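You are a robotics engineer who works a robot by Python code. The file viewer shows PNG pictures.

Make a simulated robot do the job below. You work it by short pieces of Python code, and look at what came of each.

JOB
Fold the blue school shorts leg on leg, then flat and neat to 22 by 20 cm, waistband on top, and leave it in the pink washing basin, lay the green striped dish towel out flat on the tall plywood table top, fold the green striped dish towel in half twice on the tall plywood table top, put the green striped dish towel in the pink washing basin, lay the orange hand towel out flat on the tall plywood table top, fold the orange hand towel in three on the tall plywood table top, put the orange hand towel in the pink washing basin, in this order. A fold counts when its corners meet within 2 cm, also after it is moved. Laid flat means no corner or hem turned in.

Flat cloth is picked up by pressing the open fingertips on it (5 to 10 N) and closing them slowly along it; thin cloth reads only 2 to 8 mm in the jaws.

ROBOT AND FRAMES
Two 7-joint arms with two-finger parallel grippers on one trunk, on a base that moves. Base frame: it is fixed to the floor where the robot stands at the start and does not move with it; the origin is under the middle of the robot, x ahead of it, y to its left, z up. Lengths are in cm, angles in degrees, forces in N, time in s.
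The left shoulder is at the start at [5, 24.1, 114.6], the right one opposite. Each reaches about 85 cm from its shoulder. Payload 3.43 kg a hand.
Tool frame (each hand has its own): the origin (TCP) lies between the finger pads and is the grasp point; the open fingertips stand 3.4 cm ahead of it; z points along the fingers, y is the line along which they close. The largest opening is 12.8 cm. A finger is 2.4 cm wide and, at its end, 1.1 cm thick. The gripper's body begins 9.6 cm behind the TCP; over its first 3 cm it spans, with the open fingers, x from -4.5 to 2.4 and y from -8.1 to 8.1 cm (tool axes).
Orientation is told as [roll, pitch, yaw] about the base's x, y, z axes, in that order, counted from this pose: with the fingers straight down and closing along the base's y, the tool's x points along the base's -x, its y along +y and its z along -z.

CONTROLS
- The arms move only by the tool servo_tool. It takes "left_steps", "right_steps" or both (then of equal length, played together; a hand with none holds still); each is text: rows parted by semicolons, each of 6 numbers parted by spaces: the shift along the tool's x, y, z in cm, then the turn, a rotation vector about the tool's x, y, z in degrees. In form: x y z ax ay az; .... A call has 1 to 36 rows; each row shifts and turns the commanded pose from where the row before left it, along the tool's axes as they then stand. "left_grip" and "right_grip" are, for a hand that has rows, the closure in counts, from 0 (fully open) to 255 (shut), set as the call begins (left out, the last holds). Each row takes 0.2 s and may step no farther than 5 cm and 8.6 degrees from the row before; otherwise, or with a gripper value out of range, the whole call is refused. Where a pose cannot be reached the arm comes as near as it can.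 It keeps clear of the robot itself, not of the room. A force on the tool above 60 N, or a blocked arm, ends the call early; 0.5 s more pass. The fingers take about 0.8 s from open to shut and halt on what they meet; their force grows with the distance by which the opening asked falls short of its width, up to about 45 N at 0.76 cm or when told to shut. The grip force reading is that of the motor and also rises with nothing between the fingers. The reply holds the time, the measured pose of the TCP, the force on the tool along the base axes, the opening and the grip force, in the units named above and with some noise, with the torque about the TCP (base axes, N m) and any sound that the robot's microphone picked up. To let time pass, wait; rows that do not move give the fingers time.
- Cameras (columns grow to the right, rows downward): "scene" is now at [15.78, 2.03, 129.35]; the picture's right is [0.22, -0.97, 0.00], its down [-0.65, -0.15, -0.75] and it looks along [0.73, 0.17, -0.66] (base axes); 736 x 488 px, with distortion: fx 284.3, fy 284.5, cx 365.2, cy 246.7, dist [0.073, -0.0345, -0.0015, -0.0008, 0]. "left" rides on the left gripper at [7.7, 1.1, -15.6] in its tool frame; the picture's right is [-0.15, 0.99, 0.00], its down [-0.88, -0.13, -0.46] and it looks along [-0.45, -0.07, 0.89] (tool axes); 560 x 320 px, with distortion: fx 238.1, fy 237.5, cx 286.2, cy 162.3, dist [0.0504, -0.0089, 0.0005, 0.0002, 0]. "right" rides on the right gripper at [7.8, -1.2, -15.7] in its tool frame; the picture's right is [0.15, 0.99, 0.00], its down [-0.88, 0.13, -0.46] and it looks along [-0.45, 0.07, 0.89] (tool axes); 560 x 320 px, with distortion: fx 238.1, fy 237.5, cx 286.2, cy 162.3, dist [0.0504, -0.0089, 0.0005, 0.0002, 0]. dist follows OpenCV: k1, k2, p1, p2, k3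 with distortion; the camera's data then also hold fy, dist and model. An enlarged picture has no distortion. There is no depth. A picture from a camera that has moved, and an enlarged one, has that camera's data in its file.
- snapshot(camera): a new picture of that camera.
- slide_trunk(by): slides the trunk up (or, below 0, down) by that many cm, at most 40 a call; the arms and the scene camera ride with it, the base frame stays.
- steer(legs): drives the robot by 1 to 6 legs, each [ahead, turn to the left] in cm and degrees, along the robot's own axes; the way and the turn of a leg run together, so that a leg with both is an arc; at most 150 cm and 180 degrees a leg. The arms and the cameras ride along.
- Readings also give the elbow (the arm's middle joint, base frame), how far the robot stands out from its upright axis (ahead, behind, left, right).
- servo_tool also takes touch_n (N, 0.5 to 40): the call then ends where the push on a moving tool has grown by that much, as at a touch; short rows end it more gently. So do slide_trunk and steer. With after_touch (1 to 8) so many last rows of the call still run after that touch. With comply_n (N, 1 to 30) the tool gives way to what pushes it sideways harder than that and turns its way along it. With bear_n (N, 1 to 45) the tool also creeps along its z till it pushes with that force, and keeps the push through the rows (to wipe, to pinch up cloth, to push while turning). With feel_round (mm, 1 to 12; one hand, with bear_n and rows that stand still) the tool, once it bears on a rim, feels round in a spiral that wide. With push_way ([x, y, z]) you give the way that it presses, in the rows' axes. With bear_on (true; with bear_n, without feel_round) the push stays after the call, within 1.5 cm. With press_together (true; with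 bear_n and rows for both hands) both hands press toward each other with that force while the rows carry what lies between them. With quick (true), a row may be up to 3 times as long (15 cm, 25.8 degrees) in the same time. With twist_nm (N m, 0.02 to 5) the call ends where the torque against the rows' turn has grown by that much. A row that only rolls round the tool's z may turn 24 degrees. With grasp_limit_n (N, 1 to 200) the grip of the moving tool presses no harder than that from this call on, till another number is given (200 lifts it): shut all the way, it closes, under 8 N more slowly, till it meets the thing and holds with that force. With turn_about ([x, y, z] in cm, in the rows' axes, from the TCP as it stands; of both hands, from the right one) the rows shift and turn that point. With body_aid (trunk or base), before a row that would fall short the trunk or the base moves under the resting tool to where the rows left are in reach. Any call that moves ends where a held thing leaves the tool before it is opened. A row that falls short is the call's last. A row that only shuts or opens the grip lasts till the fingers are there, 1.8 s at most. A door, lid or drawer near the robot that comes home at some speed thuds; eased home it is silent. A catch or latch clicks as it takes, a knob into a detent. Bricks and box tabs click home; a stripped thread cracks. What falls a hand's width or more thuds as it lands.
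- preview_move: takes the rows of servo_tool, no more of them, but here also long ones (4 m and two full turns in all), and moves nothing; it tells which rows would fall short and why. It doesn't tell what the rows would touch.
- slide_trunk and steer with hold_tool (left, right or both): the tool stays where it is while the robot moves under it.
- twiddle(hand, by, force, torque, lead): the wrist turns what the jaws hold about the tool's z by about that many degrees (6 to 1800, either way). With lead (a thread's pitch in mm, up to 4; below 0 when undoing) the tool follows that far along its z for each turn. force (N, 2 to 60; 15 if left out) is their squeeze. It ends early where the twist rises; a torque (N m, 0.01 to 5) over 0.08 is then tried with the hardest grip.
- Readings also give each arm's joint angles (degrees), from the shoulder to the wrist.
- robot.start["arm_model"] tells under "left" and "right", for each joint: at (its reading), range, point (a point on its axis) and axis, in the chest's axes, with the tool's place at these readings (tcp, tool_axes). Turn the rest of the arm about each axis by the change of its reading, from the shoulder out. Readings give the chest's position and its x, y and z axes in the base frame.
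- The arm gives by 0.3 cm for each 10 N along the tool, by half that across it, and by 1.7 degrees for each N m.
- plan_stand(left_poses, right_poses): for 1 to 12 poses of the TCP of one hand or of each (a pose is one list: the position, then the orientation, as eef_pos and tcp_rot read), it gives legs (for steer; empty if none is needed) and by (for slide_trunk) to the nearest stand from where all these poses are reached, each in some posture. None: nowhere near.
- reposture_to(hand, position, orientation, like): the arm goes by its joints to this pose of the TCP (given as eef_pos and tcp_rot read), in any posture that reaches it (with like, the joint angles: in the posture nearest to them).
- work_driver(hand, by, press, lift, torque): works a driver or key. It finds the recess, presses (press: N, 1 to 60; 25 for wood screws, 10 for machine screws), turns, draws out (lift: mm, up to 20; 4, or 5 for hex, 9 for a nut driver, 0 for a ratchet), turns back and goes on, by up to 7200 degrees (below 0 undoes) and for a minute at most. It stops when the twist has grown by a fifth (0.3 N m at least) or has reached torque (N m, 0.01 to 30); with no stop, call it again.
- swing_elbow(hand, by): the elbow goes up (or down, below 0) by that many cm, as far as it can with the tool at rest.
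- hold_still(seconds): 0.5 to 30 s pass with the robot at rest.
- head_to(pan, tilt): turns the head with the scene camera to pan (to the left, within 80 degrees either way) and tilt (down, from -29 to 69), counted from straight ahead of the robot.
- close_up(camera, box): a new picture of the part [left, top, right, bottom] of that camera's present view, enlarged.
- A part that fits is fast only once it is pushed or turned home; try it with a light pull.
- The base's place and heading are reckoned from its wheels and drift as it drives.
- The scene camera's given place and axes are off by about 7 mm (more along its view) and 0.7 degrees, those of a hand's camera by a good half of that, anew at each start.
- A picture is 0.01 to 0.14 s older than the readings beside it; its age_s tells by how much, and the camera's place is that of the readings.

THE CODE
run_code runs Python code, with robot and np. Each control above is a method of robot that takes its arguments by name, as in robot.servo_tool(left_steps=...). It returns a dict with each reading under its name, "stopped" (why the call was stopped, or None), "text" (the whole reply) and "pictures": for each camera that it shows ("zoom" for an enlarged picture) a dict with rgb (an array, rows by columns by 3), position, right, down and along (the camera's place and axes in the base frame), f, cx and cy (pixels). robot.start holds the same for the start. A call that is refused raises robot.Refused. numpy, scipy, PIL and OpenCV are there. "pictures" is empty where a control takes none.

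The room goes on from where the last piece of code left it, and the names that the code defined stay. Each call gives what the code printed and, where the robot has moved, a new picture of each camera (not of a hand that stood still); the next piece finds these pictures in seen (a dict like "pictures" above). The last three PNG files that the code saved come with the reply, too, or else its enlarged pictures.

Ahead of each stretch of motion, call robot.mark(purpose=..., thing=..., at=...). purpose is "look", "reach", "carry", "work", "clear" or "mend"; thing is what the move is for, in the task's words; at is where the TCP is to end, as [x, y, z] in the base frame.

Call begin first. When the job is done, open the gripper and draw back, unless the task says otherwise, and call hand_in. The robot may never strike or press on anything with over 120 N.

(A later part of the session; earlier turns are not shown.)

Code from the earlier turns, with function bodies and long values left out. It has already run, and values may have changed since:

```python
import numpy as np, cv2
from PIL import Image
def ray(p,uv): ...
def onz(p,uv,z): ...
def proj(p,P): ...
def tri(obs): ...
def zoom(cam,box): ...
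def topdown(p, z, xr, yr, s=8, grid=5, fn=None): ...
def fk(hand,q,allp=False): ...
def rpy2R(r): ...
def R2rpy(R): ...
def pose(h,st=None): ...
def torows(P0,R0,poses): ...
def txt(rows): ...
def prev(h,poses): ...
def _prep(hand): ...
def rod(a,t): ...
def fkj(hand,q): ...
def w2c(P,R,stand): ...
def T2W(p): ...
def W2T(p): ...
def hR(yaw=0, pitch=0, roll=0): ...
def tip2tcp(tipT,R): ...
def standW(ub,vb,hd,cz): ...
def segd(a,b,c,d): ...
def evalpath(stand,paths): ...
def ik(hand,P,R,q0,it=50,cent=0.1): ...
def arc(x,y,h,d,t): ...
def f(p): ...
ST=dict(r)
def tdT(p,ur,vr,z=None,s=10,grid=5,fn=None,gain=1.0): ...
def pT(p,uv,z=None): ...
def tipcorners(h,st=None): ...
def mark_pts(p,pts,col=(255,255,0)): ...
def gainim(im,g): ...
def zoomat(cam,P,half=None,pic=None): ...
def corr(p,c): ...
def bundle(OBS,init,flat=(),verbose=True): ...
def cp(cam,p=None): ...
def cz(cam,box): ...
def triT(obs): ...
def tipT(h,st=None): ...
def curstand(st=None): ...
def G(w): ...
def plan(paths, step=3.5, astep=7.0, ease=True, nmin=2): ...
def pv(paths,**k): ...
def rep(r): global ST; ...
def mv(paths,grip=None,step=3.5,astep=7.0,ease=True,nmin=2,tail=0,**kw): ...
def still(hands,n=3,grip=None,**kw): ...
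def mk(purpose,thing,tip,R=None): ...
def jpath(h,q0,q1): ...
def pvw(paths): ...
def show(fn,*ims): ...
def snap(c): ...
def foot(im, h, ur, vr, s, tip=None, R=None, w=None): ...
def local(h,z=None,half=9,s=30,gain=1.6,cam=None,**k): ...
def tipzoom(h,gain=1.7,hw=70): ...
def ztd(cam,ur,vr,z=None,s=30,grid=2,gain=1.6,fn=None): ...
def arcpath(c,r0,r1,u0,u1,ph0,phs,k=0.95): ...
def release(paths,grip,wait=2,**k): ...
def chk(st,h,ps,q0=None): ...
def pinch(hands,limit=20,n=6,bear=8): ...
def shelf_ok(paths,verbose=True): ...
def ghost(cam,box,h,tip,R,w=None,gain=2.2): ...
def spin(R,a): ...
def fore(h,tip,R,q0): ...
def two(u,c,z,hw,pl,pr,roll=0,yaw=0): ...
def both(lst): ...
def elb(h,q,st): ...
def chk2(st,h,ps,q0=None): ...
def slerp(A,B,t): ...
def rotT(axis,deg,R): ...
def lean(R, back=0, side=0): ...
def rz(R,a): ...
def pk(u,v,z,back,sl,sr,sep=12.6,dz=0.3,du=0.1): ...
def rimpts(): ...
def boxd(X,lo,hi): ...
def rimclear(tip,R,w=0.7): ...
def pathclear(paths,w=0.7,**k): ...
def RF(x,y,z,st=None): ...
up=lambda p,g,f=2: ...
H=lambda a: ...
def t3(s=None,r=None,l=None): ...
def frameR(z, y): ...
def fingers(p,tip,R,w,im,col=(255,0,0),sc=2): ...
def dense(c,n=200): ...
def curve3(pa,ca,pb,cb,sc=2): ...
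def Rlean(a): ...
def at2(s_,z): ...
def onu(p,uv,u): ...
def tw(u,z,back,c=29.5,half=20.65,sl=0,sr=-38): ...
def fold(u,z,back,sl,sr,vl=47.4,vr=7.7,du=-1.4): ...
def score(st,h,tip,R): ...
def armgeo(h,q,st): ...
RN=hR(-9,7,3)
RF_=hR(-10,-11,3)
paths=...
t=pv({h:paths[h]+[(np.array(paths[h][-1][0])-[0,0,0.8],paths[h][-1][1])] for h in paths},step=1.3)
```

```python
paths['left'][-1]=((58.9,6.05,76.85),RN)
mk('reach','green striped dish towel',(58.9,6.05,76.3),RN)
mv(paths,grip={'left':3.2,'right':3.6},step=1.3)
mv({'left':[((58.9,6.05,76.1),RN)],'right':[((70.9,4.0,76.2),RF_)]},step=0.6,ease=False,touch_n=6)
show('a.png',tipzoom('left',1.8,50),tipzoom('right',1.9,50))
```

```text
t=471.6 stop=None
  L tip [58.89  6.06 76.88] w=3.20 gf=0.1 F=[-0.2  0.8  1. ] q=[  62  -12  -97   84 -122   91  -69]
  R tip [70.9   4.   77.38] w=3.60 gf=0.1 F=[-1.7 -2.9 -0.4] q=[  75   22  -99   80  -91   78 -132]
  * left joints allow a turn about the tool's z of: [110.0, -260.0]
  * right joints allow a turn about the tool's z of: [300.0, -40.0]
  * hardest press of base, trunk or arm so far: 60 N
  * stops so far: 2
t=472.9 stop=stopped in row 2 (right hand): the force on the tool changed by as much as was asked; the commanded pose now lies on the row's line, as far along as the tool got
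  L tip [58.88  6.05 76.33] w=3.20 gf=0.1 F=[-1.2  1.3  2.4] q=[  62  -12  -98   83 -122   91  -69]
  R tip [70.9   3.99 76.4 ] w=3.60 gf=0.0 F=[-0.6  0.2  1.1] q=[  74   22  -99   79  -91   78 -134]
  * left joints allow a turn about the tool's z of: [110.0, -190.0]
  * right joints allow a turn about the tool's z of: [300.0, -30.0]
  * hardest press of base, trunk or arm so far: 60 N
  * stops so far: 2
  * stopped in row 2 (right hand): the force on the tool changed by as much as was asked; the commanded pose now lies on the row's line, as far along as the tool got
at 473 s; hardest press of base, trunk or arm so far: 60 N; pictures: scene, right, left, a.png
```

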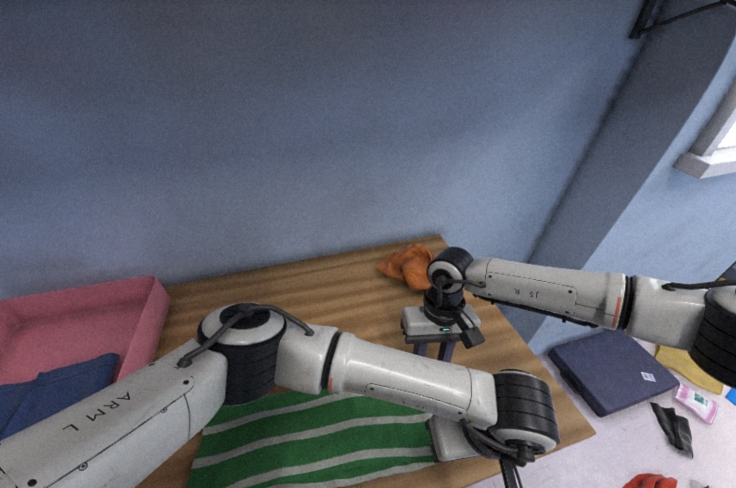

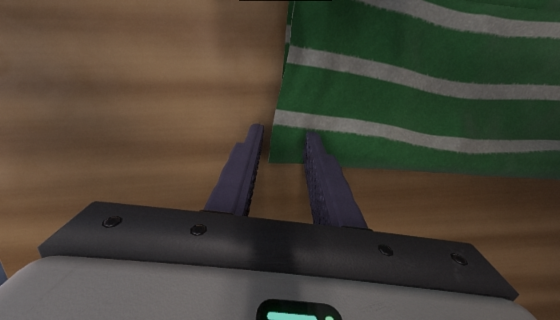

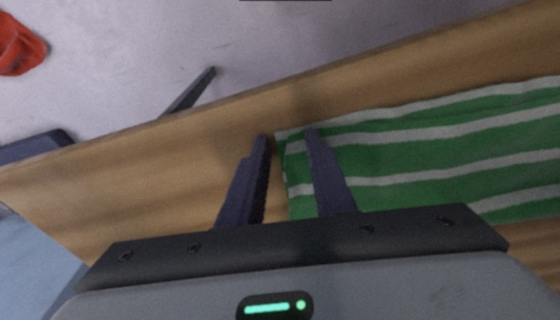

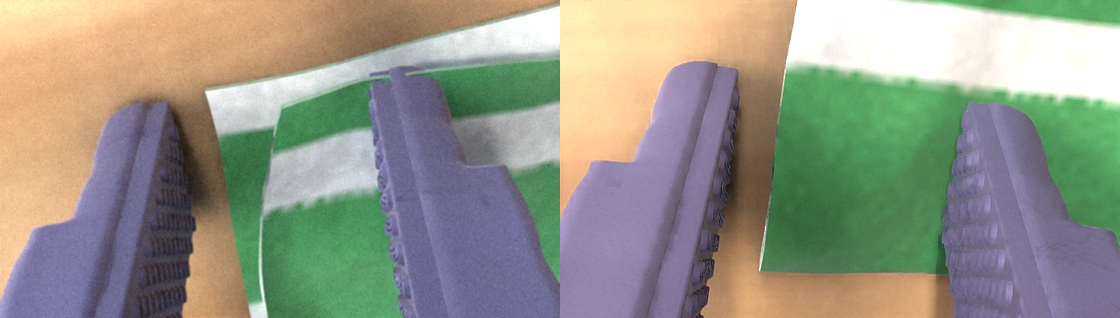

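```python
pinch(['left','right'],limit=15,n=4,bear=6)
show('a.png',tipzoom('left',1.8,50),tipzoom('right',1.9,50))
show('b.png',local('left',half=7,s=38,z=76.4),local('right',half=7,s=38,z=76.4,gain=1.9))
```

```text
t=473.9 stop=None
  L tip [58.87  6.06 76.29] w=3.20 gf=0.3 F=[-0.9  1.9  6.5] q=[  62  -12  -98   83 -122   91  -70]
  R tip [70.9   4.   76.37] w=3.60 gf=0.1 F=[-1.5 -0.4  5.4] q=[  74   21  -99   78  -92   78 -133]
  * left joints allow a turn about the tool's z of: [110.0, -260.0]
  * right joints allow a turn about the tool's z of: [300.0, -30.0]
  * hardest press of base, trunk or arm so far: 60 N
  * stops so far: 2
t=477.4 stop=None
  L tip [58.97  6.06 76.41] w=0.15 gf=45.3 F=[0.7 2.1 4.5] q=[  62  -12  -98   83 -122   91  -70]
  R tip [70.93  4.17 76.36] w=1.12 gf=5.9 F=[-1.2 -1.4  7.2] q=[  74   22  -99   79  -92   77 -133]
  * left joints allow a turn about the tool's z of: [110.0, -260.0]
  * right joints allow a turn about the tool's z of: [300.0, -30.0]
  * hardest press of base, trunk or arm so far: 60 N
  * stops so far: 2
t=478.2 stop=None
  L tip [58.97  6.09 76.4 ] w=0.20 gf=14.7 F=[1.3 0.2 4.3] q=[  62  -12  -98   83 -122   91  -69]
  R tip [70.93  4.15 76.35] w=1.00 gf=12.5 F=[-2.1 -0.1  8.8] q=[  74   22  -99   79  -92   77 -134]
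  * left joints allow a turn about the tool's z of: [110.0, -260.0]
  * right joints allow a turn about the tool's z of: [300.0, -30.0]
  * hardest press of base, trunk or arm so far: 60 N
  * stops so far: 2
at 478 s; hardest press of base, trunk or arm so far: 60 N; pictures: scene, right, left, a.png, b.png
```

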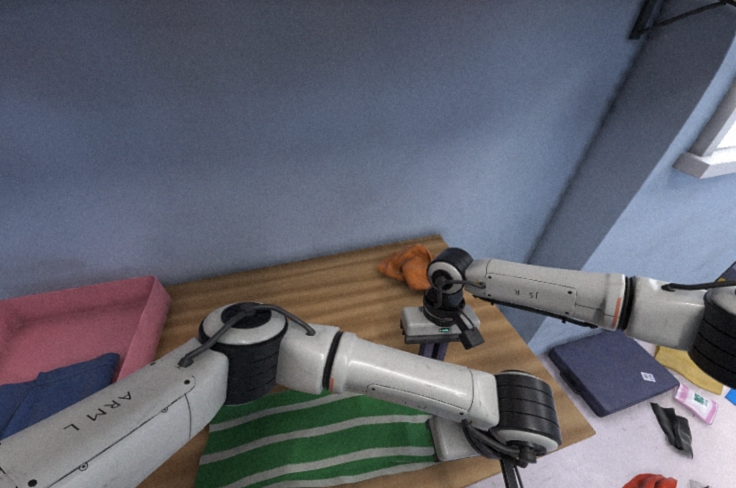

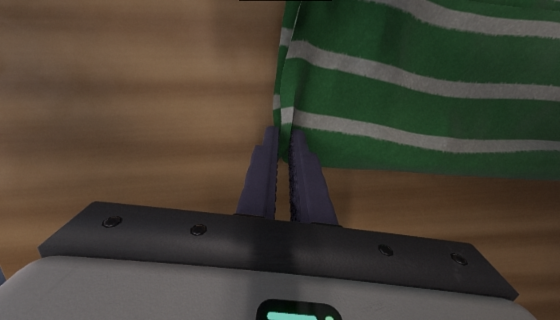

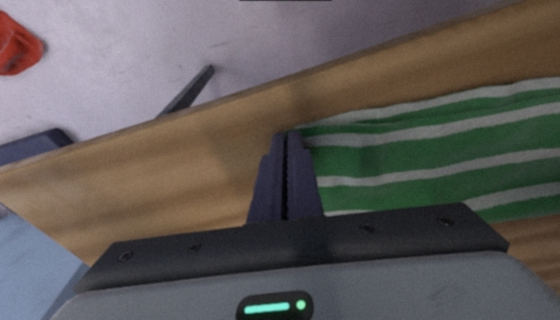

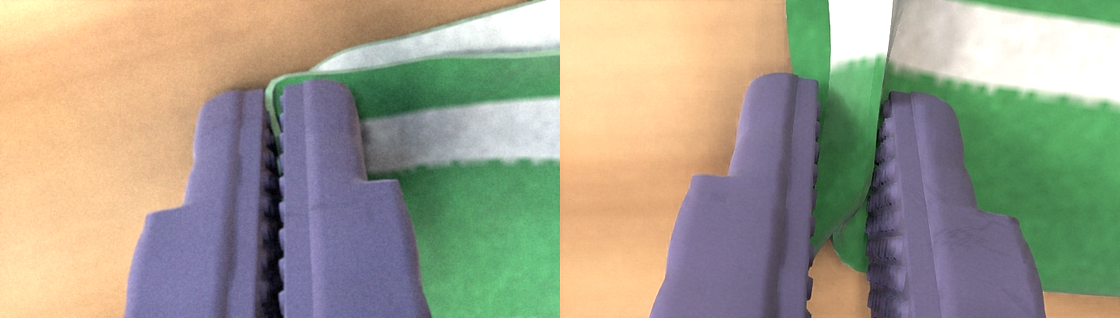

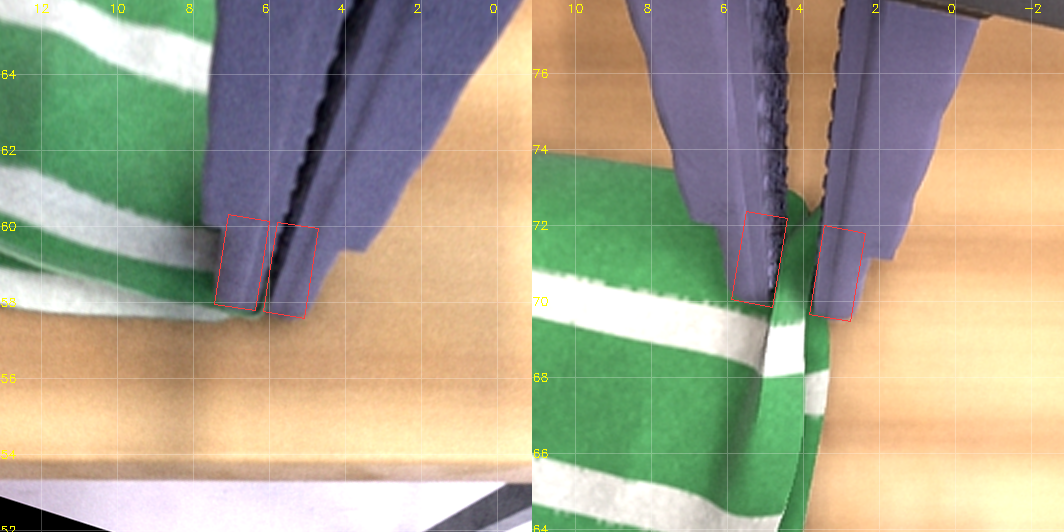

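```python
show('a.png',up(cz('left',[268,118,318,152]),2.0))
show('b.png',up(cz('right',[255,0,325,70]),2.2))
show('c.png',up(cz('right',[262,105,312,175]),2.2))
```

```text
at 478 s; hardest press of base, trunk or arm so far: 60 N; pictures: a.png, b.png, c.png
```

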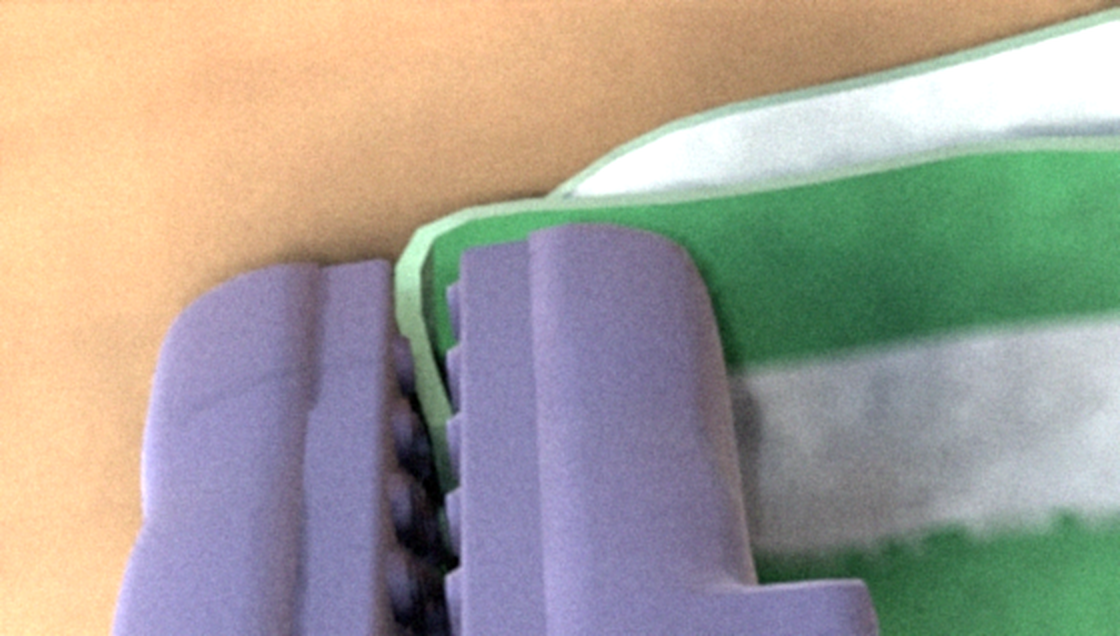

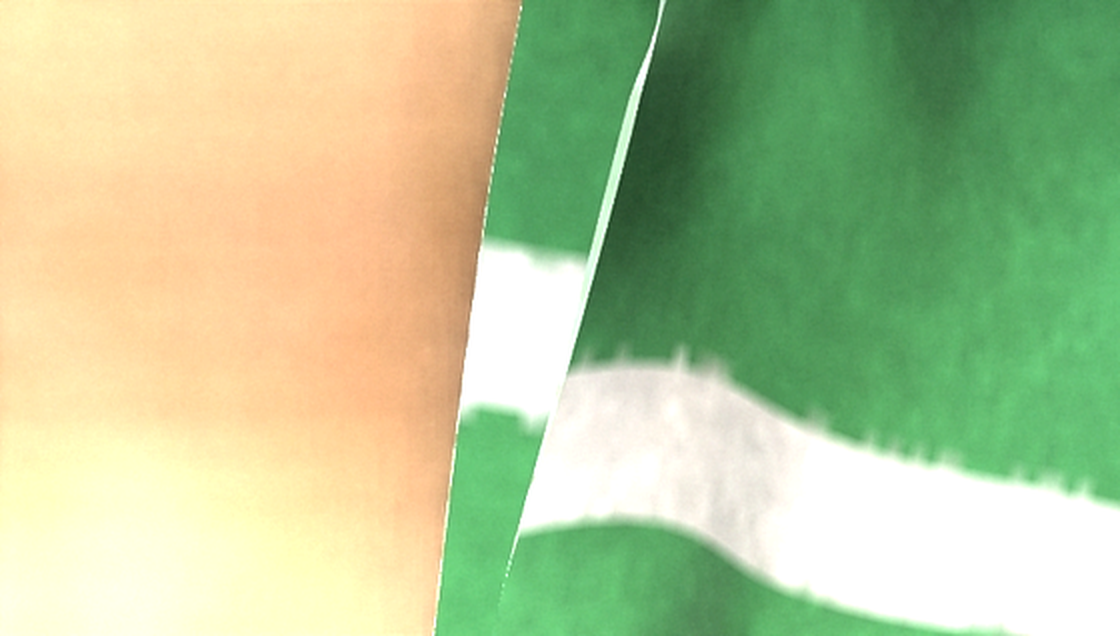

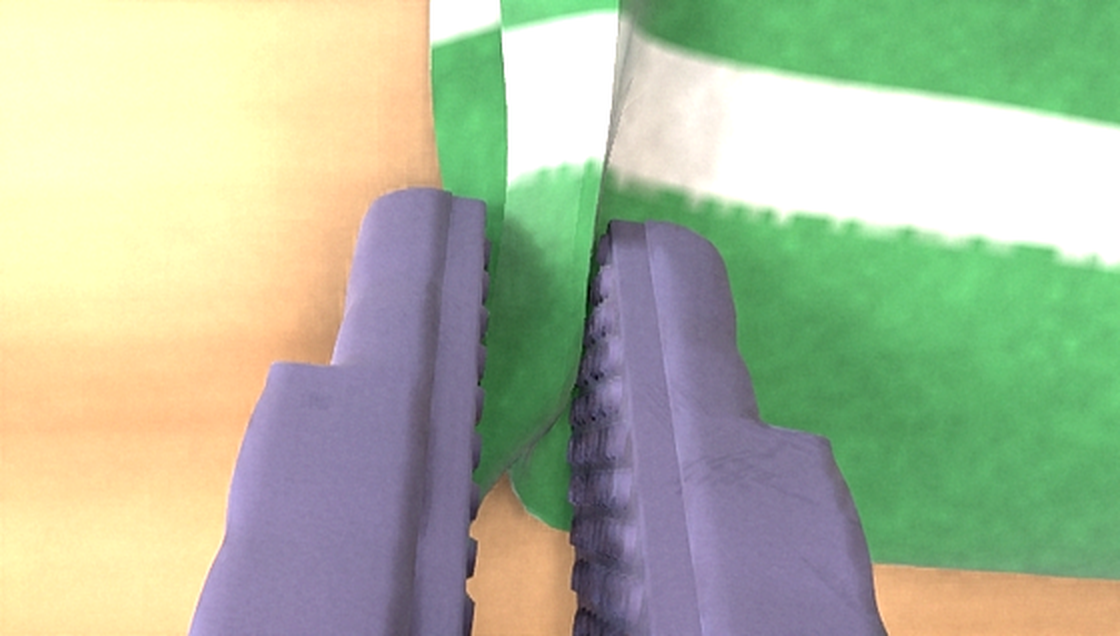

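```python
print(curstand(), tipT('left'), tipT('right'), ST['left_width'], ST['right_width'])
gs=snap('scene');gl=snap('left');gr=snap('right')
Image.fromarray(up(gs,1.3)).save('a.png')
show('b.png',up(gl,1.6))
show('c.png',up(gr,1.6))
```

```text
(28.75, 33.49, np.float64(-12.592199657668015), 120.65) [58.97  6.09 76.4 ] [70.93  4.15 76.35] 0.2 1.0
at 478 s; hardest press of base, trunk or arm so far: 60 N; pictures: a.png, b.png, c.png
```

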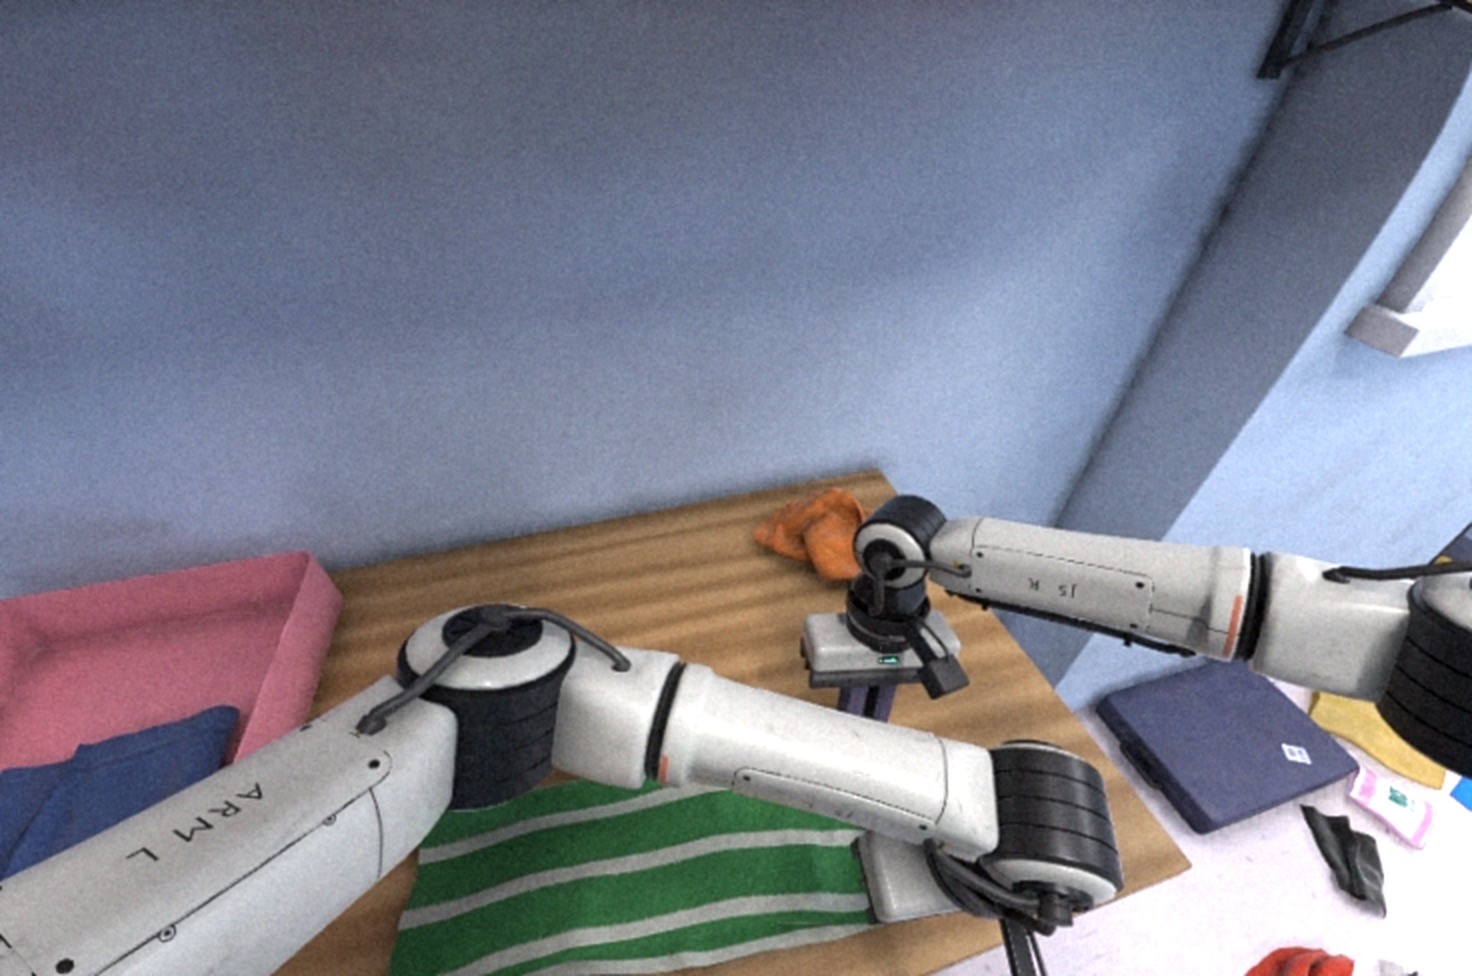

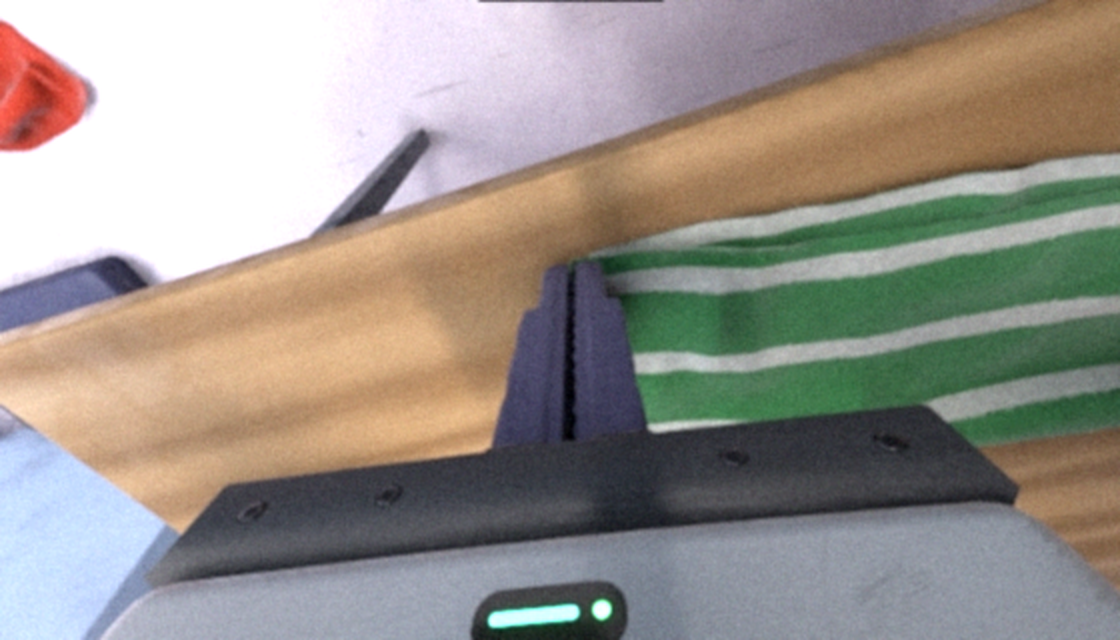

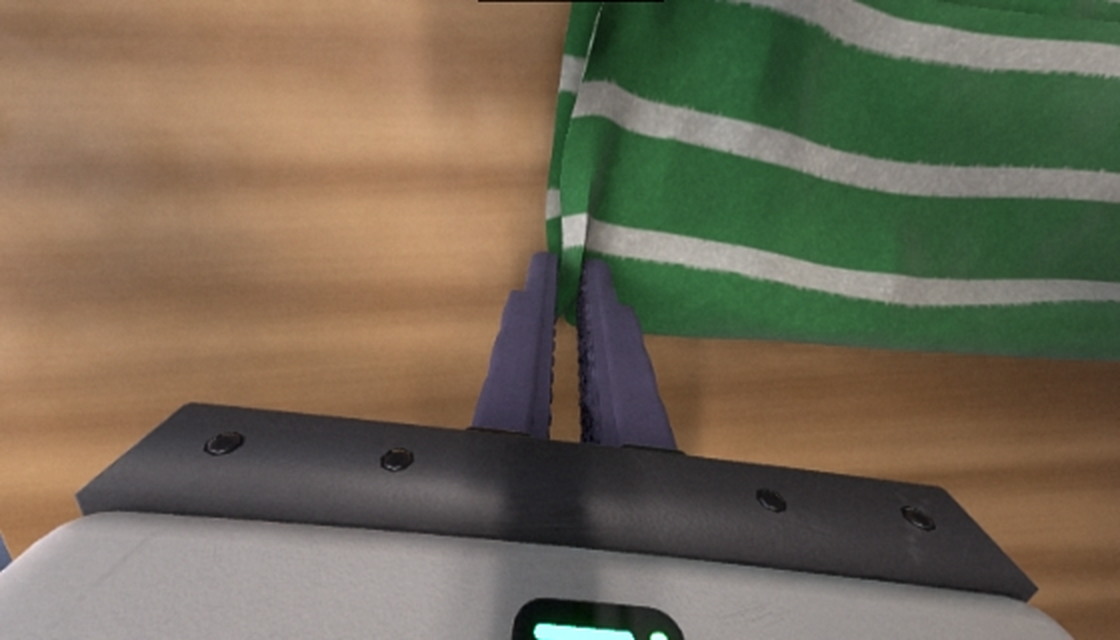

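```python
show('a.png',tipzoom('left',2.0,45))
show('b.png',gainim(zoom('right',[250,0,350,60])['rgb'],1.8))
im=local('left',half=8,s=45,gain=1.9)
show('c.png',im)
```

```text
at 478 s; hardest press of base, trunk or arm so far: 60 N; pictures: a.png, b.png, c.png
```

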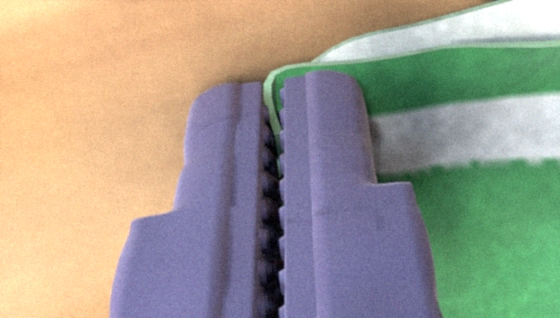

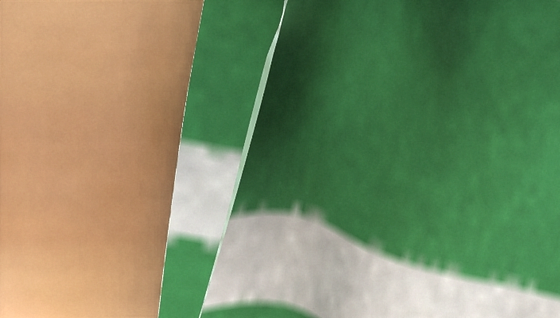

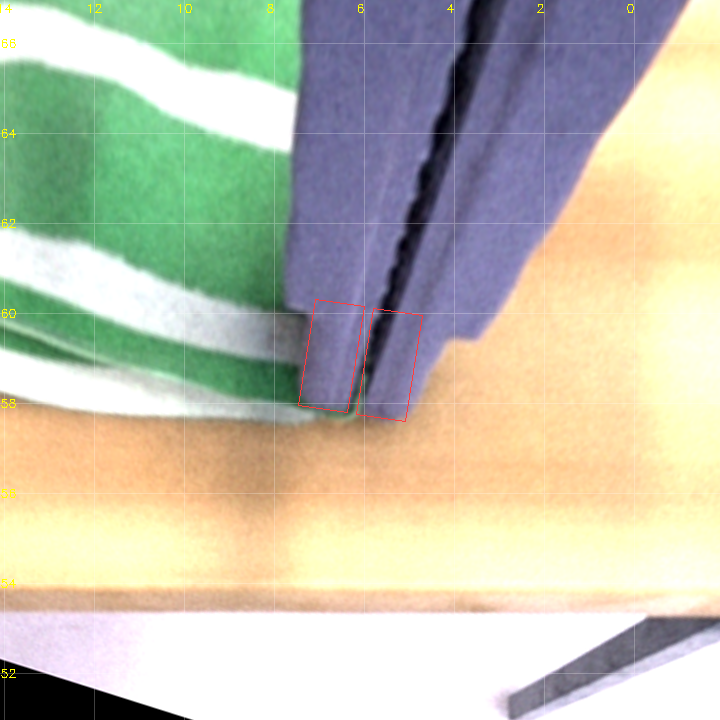

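```python
t=tipT('left');RN=pose('left')[1]
tg=(t[0],t[1]+0.3,79.0)
mk('work','green striped dish towel',tg,RN)
mv({'left':[(tg,RN)]},step=1.5)
show('a.png',tipzoom('left',2.0,55))
show('b.png',gainim(zoom('right',[230,0,370,80])['rgb'],1.8))
show('c.png',local('left',half=8,s=45,gain=1.9))
```

```text
t=479.1 stop=None
  L tip [58.88  6.39 78.78] w=0.20 gf=14.9 F=[ 1.4 -0.7 -0.7] q=[  64  -11  -96   86 -120   93  -68]
  R tip [70.93  4.15 76.36] w=1.00 gf=12.7 F=[-2.   0.   8.7] q=[  74   22  -99   79  -92   77 -134]
  * left joints allow a turn about the tool's z of: [110.0, -190.0]
  * hardest press of base, trunk or arm so far: 60 N
  * stops so far: 2
at 479 s; hardest press of base, trunk or arm so far: 60 N; pictures: scene, left, a.png, b.png, c.png
```

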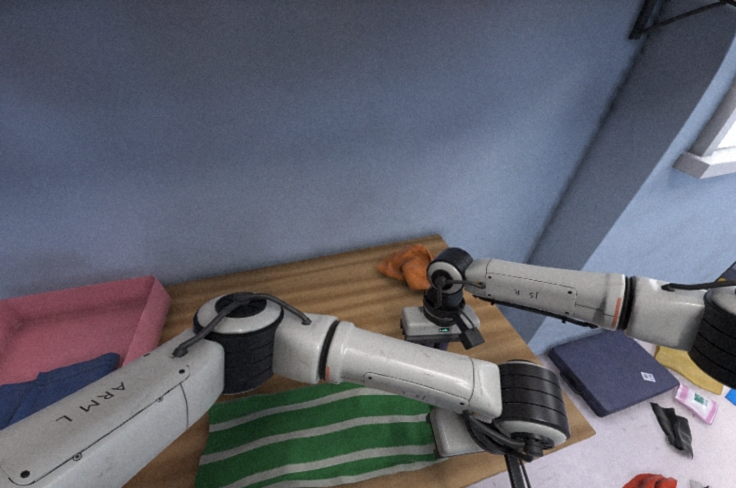

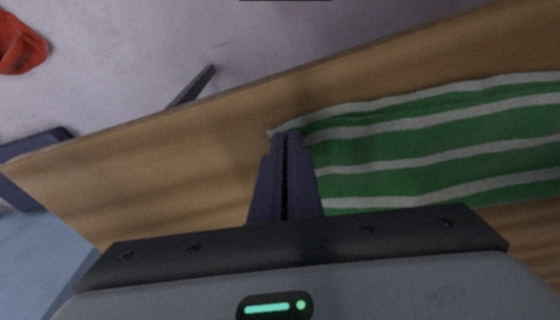

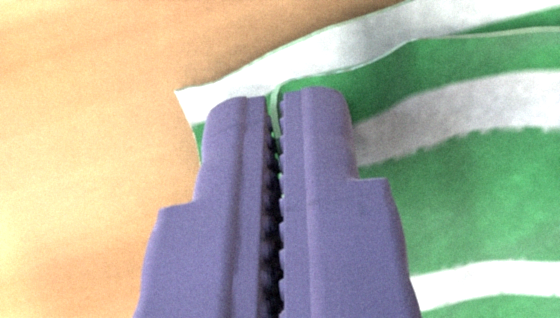

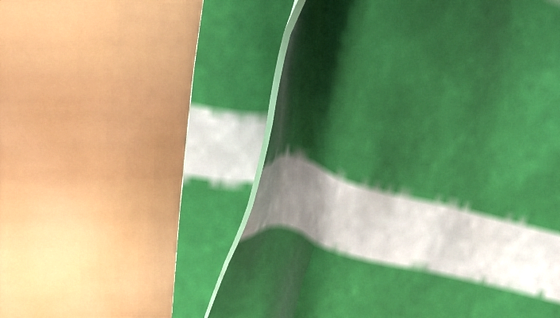

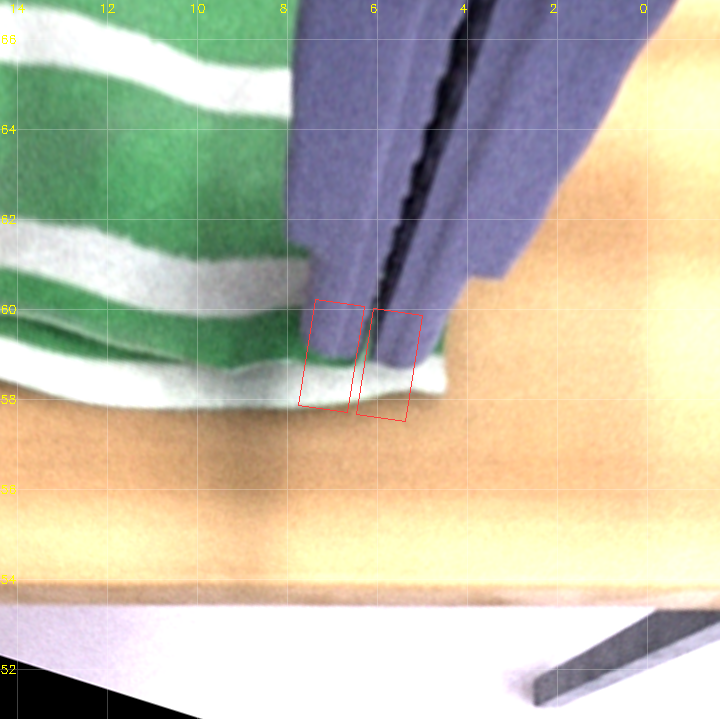

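```python
for p_ in (0,2,4):
    R_=hR(-6,p_,5);print(p_,pv({'left':[((59.9,6.0,78.0),R_),((59.9,6.0,76.4),R_),((59.9,7.8,76.4),R_)]}))
```

```text
0 4 rows: every row is in reach
2 3 rows: every row is in reach
4 3 rows: every row is in reach
at 479 s; hardest press of base, trunk or arm so far: 60 N; pictures: scene
```

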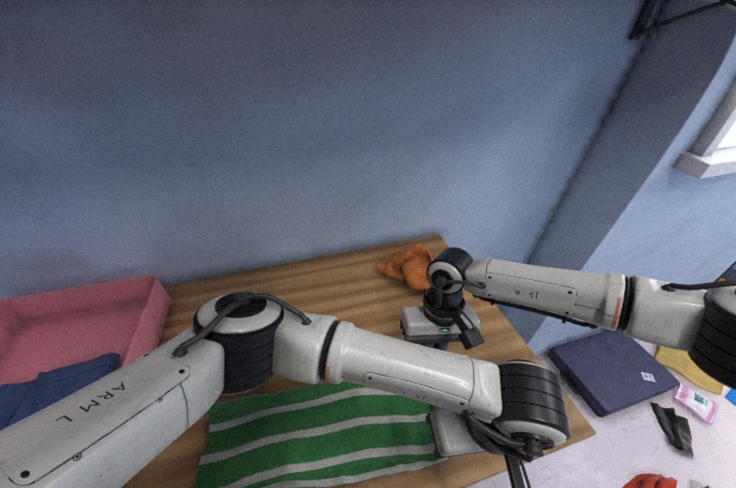

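```python
RN=hR(-6,1,5)
mk('mend','green striped dish towel',(59.8,5.9,77.4),RN)
release({'left':[((59.8,5.9,77.5),RN)]},{'left':4.0},wait=3,step=1.0,astep=3)
show('a.png',tipzoom('left',2.0,60))
show('c.png',local('left',half=7,s=50,gain=1.9))
```

```text
t=481.7 stop=None
  L tip [59.82  5.86 77.52] w=4.00 gf=0.1 F=[ 0.2  1.5 -0.2] q=[  63  -12  -93   78 -116   92  -74]
  R tip [70.95  4.15 76.35] w=1.00 gf=13.1 F=[-2.  -0.1  8.8] q=[  74   22  -99   79  -92   77 -134]
  * left joints allow a turn about the tool's z of: [100.0, -190.0]
  * hardest press of base, trunk or arm so far: 60 N
  * stops so far: 2
at 482 s; hardest press of base, trunk or arm so far: 60 N; pictures: scene, left, a.png, c.png
```

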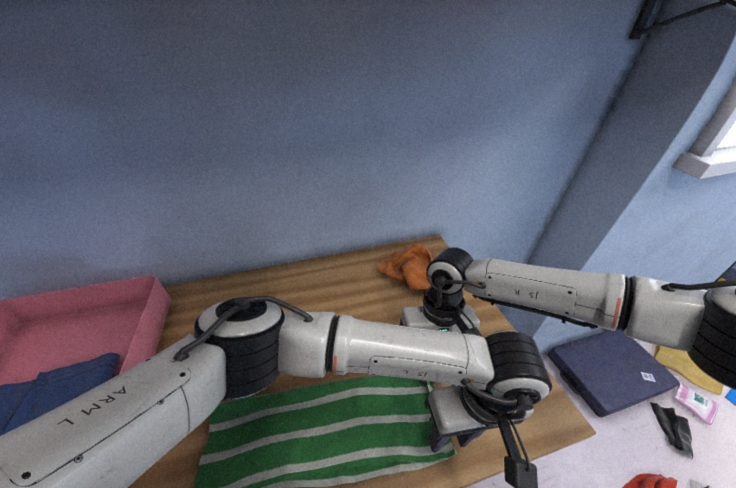

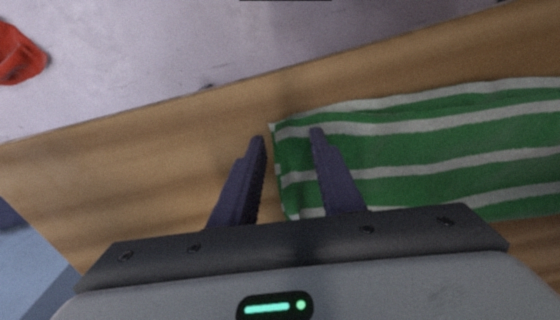

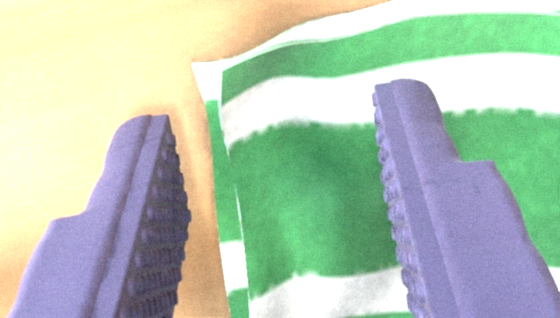

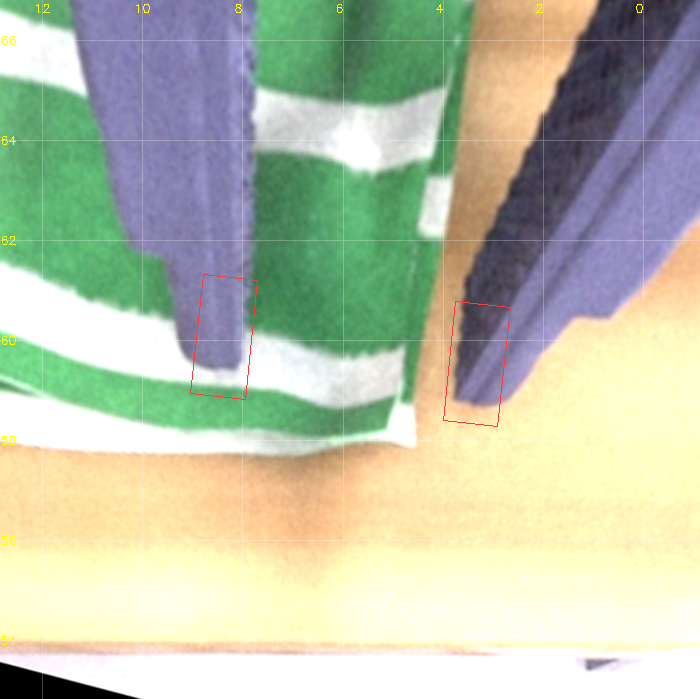

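```python
mk('reach','green striped dish towel',(59.7,7.4,76.3),RN)
mv({'left':[((59.7,5.85,75.7),RN)]},step=0.5,ease=False,touch_n=6)
still(['left'],n=4,bear_n=10)
show('a.png',tipzoom('left',1.6,60))
rows=np.zeros((7,6));rows[0:4,1]=0.4
rep(robot.servo_tool(left_steps=txt(rows),left_grip=255,bear_n=10,grasp_limit_n=7.5))
still(['left'],n=2,grip={'left':0},grasp_limit_n=15)
show('b.png',tipzoom('left',1.7,45))
show('c.png',local('left',half=7,s=50,gain=1.7))
```

```text
t=483.1 stop=stopped in row 4 (left hand): the force on the tool changed by as much as was asked; the commanded pose now lies on the row's line, as far along as the tool got
  L tip [59.72  5.87 76.3 ] w=3.98 gf=0.0 F=[-0.9  1.2  2.8] q=[  62  -12  -94   76 -116   90  -74]
  R tip [70.94  4.12 76.4 ] w=1.00 gf=12.6 F=[-0.6 -1.1  2.8] q=[  74   22  -99   79  -92   78 -133]
  * left joints allow a turn about the tool's z of: [100.0, -200.0]
  * hardest press of base, trunk or arm so far: 60 N
  * stops so far: 2
  * stopped in row 4 (left hand): the force on the tool changed by as much as was asked; the commanded pose now lies on the row's line, as far along as the tool got
t=484.1 stop=None
  L tip [59.72  5.87 76.3 ] w=3.95 gf=0.1 F=[-1.3  3.8  8.8] q=[  62  -12  -95   76 -116   90  -74]
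  R tip [70.94  4.16 76.38] w=1.00 gf=12.5 F=[-0.5 -2.   3.3] q=[  74   22  -99   79  -92   77 -133]
  * left joints allow a turn about the tool's z of: [100.0, -210.0]
  * hardest press of base, trunk or arm so far: 60 N
  * stops so far: 2
t=486.1 stop=None
  L tip [59.9   7.23 76.2 ] w=1.65 gf=0.1 F=[ 0.8 -1.4  8.3] q=[  62   -9  -95   81 -117   90  -72]
  R tip [70.93  4.15 76.38] w=1.00 gf=12.5 F=[-0.6 -1.7  2.9] q=[  74   22  -99   79  -92   77 -133]
  * left joints allow a turn about the tool's z of: [100.0, -230.0]
  * hardest press of base, trunk or arm so far: 60 N
  * stops so far: 2
t=487.7 stop=None
  L tip [59.9   7.35 76.21] w=0.60 gf=15.3 F=[ 1.8  1.6 11.5] q=[  62   -9  -95   80 -116   90  -73]
  R tip [70.92  4.16 76.38] w=1.00 gf=12.2 F=[-0.8 -1.6  2.9] q=[  74   22  -99   79  -92   77 -133]
  * left joints allow a turn about the tool's z of: [100.0, -230.0]
  * hardest press of base, trunk or arm so far: 60 N
  * stops so far: 2
at 488 s; hardest press of base, trunk or arm so far: 60 N; pictures: scene, left, a.png, b.png, c.png
```

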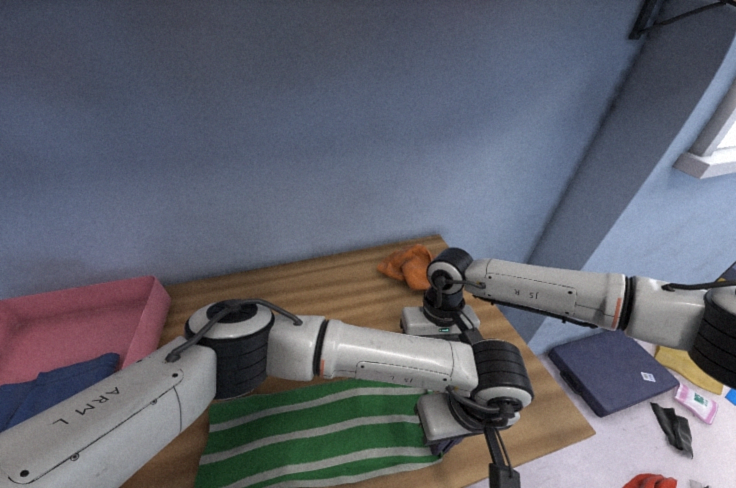

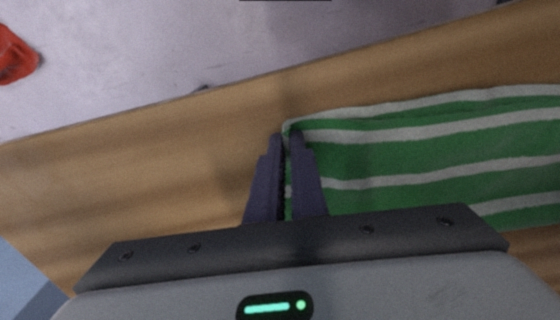

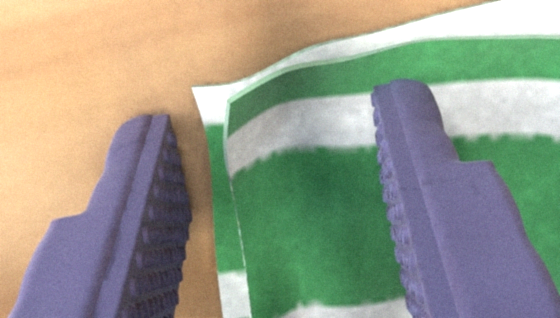

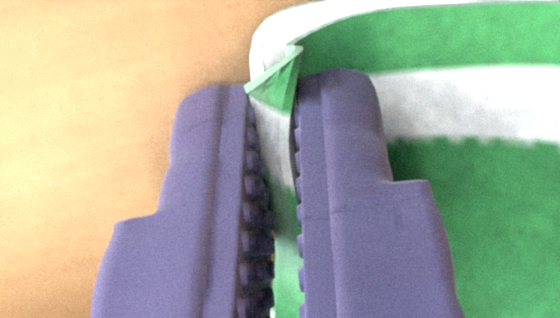

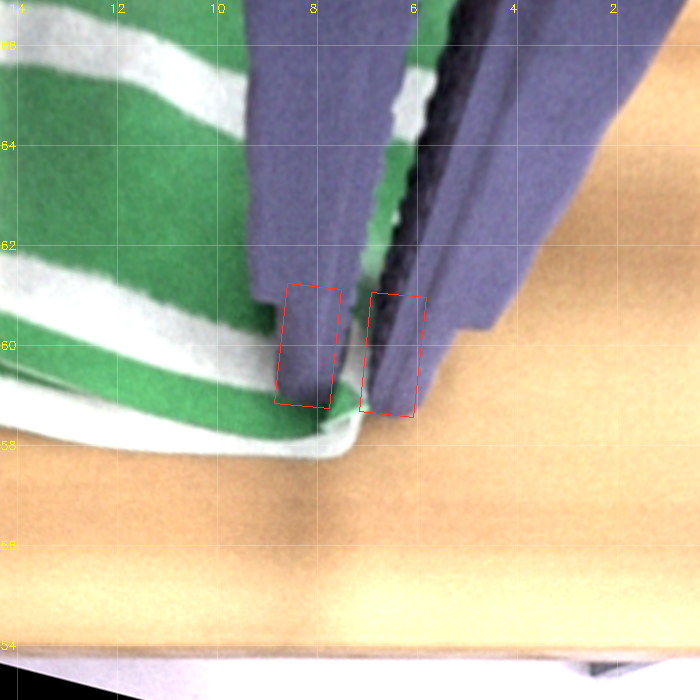

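```python
st0=curstand();print(st0, W2T([st0[0],st0[1],0]))
ub,vb=W2T([st0[0],st0[1],0])[:2]
RFAR=pose('right')[1]
apL=((62.4,25.0,92.5),hR(-6,10,-8));apR=((73.4,22.5,92.5),hR(-9,-6,-8))
print('apex at -21');qL=chk2(st0,'left',[apL]);qR=chk2(st0,'right',[apR])
for hd in (10,18,25,32):
    st=standW(ub,vb,hd,st0[3]);print('heading',hd)
    chk2(st,'left',[apL,((64,36,86),hR(-6,16,-20)),((65,45,77.8),hR(-6,20,-30)),((65.5,50,77.8),hR(-6,20,-35))],qL)
    chk2(st,'right',[apR,((75,34,86),hR(-7,0,-15)),((76,43,77.8),hR(-7,0,-22)),((76.5,48,77.8),hR(-7,0,-25))],qR)
```

```text
(28.75, 33.48, np.float64(-12.592199657668015), 120.65) [33.48341151 28.74602675  0.        ]
apex at -21
   l [62.4 25.  92.5] err 0.0/0.0 [  95   29  -99  143 -105   83  -50] elbow [ 78.  52. 123.] wrist [ 58.  29. 119.]
   r [73.4 22.5 92.5] err 0.0/0.0 [  97  -11 -101   71  -77   90 -112] elbow [ 60.   1. 124.] wrist [ 77.  26. 119.]
heading 10
   l [62.4 25.  92.5] err 0.0/0.0 [  97    2  -98  120 -100   74  -77] elbow [ 65.  58. 124.] wrist [ 58.  29. 119.]
   l [64 36 86] err 0.0/0.0 [  76   40 -101  135 -125   62  -97] elbow [ 55.  76. 114.] wrist [ 58.  46. 110.]
   l [65.  45.  77.8] err 0.0/0.0 [  62   62 -103  123 -118   32 -136] elbow [ 43.  82. 113.] wrist [ 58.  59. 100.]
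   l [65.5 50.  77.8] err 0.0/0.2 [  50   70  -89  116  -88   32 -172] elbow [ 39.  83. 113.] wrist [60. 66. 99.]
   r [73.4 22.5 92.5] err 0.0/0.0 [ 100   31 -105  107  -78   86  -88] elbow [ 72.  -3. 125.] wrist [ 77.  26. 119.]
   r [75 34 86] err 0.0/0.0 [  91    2 -108   81  -84   88  -85] elbow [ 73.  12. 121.] wrist [ 76.  41. 112.]
   r [76.  43.  77.8] err 0.9/2.9 [  67  -23  -90   37 -114   97 -102] elbow [ 65.  24. 110.] wrist [ 77.  53. 103.]
   r [76.5 48.  77.8] err 4.3/10.2 [  70  -23  -95   38 -108   92  -97] elbow [ 66.  24. 111.] wrist [ 78.  59. 102.]
heading 18
   l [62.4 25.  92.5] err 0.0/0.0 [ 96  -4 -97 114 -99  74 -85] elbow [ 61.  59. 124.] wrist [ 58.  29. 119.]
   l [64 36 86] err 0.0/0.0 [  79   31 -102  129 -120   60 -103] elbow [ 52.  75. 115.] wrist [ 58.  46. 110.]
   l [65.  45.  77.8] err 0.0/0.0 [  68   51 -107  117 -110   33 -142] elbow [ 42.  81. 112.] wrist [ 58.  59. 100.]
   l [65.5 50.  77.8] err 0.1/0.8 [  49   58  -83  110  -90   41 -172] elbow [ 36.  82. 109.] wrist [60. 66. 99.]
   r [73.4 22.5 92.5] err 0.0/0.0 [ 100   42 -105  115  -79   87  -83] elbow [ 74.  -4. 124.] wrist [ 77.  26. 119.]
   r [75 34 86] err 0.0/0.0 [  92   12 -108   90  -85   87  -79] elbow [ 76.  12. 121.] wrist [ 76.  41. 112.]
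   r [76.  43.  77.8] err 0.0/0.0 [  74  -15 -104   42  -95   94  -95] elbow [ 69.  26. 112.] wrist [ 77.  53. 103.]
   r [76.5 48.  77.8] err 1.6/5.5 [  69  -23  -90   30 -112   96 -100] elbow [ 66.  29. 111.] wrist [ 78.  59. 102.]
heading 25
   l [62.4 25.  92.5] err 0.0/0.0 [ 95 -10 -96 110 -98  74 -91] elbow [ 58.  59. 123.] wrist [ 58.  29. 119.]
   l [64 36 86] err 0.0/0.0 [  80   23 -102  123 -116   58 -109] elbow [ 49.  74. 115.] wrist [ 58.  46. 110.]
   l [65.  45.  77.8] err 0.0/0.0 [  70   42 -107  112 -103   34 -149] elbow [ 40.  80. 112.] wrist [ 58.  59. 100.]
   l [65.5 50.  77.8] err 0.3/1.9 [  54   49  -86  105  -90   45 -172] elbow [ 35.  80. 108.] wrist [60. 66. 99.]
   r [73.4 22.5 92.5] err 0.0/0.0 [ 100   53 -105  122  -81   88  -79] elbow [ 76.  -4. 124.] wrist [ 77.  26. 119.]
   r [75 34 86] err 0.0/0.0 [  92   22 -108   98  -86   87  -73] elbow [ 79.  12. 121.] wrist [ 76.  41. 112.]
   r [76.  43.  77.8] err 0.0/0.0 [  77   -3 -107   56  -90   91  -86] elbow [ 74.  25. 113.] wrist [ 77.  53. 103.]
   r [76.5 48.  77.8] err 0.2/0.7 [  69  -23  -91   20 -109   98 -103] elbow [ 66.  33. 111.] wrist [ 78.  59. 102.]
heading 32
   l [62.4 25.  92.5] err 0.0/0.0 [ 93 -15 -95 105 -98  74 -97] elbow [ 55.  59. 122.] wrist [ 58.  29. 119.]
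   l [64 36 86] err 0.0/0.0 [  81   16 -102  117 -111   57 -115] elbow [ 47.  73. 115.] wrist [ 58.  46. 110.]
   l [65.  45.  77.8] err 0.0/0.0 [  69   34 -105  105  -97   38 -156] elbow [ 38.  78. 111.] wrist [ 58.  59. 100.]
   l [65.5 50.  77.8] err 0.5/3.3 [  58   39  -89  100  -90   48 -172] elbow [ 34.  79. 107.] wrist [60. 66. 99.]
   r [73.4 22.5 92.5] err 0.0/0.0 [  99   64 -104  128  -83   90  -76] elbow [ 78.  -4. 123.] wrist [ 77.  26. 119.]
   r [75 34 86] err 0.0/0.0 [  91   32 -108  105  -88   87  -69] elbow [ 82.  13. 121.] wrist [ 76.  41. 112.]
   r [76.  43.  77.8] err 0.0/0.0 [  79    7 -108   67  -89   90  -80] elbow [ 77.  25. 114.] wrist [ 77.  53. 103.]
   r [76.5 48.  77.8] err 0.0/0.0 [  75   -8 -106   41  -90   95  -91] elbow [ 72.  32. 112.] wrist [ 78.  59. 102.]
at 488 s; hardest press of base, trunk or arm so far: 60 N; pictures: none, as the robot has not moved
```

```python
P={'left':[((60.1,9.0,78.8),hR(-6,3,3)),apL],'right':[((71.2,5.8,78.9),hR(-10,-10,1)),apR]}
print(pv(P,step=3));print(shelf_ok(P))
mk('work','green striped dish towel',*apL)
mv(P,step=2.5)
show('a.png',tipzoom('left',1.7,50),tipzoom('right',1.7,50))
```

```text
10 rows: every row is in reach
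highest point under the shelf: 126.0
True
t=490.4 stop=None
  L tip [62.37 25.12 92.05] w=0.55 gf=12.9 F=[ 1.1  0.3 -0.3] q=[  77   29  -86  143 -111   98  -54]
  R tip [73.46 22.39 92.52] w=1.00 gf=12.8 F=[-1.4 -3.   2. ] q=[  90  -10  -93   71  -86   96 -111]
  * left joints allow a turn about the tool's z of: [120.0, -230.0]
  * right joints allow a turn about the tool's z of: [280.0, -60.0]
  * hardest press of base, trunk or arm so far: 60 N
  * stops so far: 2
at 491 s; hardest press of base, trunk or arm so far: 60 N; pictures: scene, right, left, a.png
```

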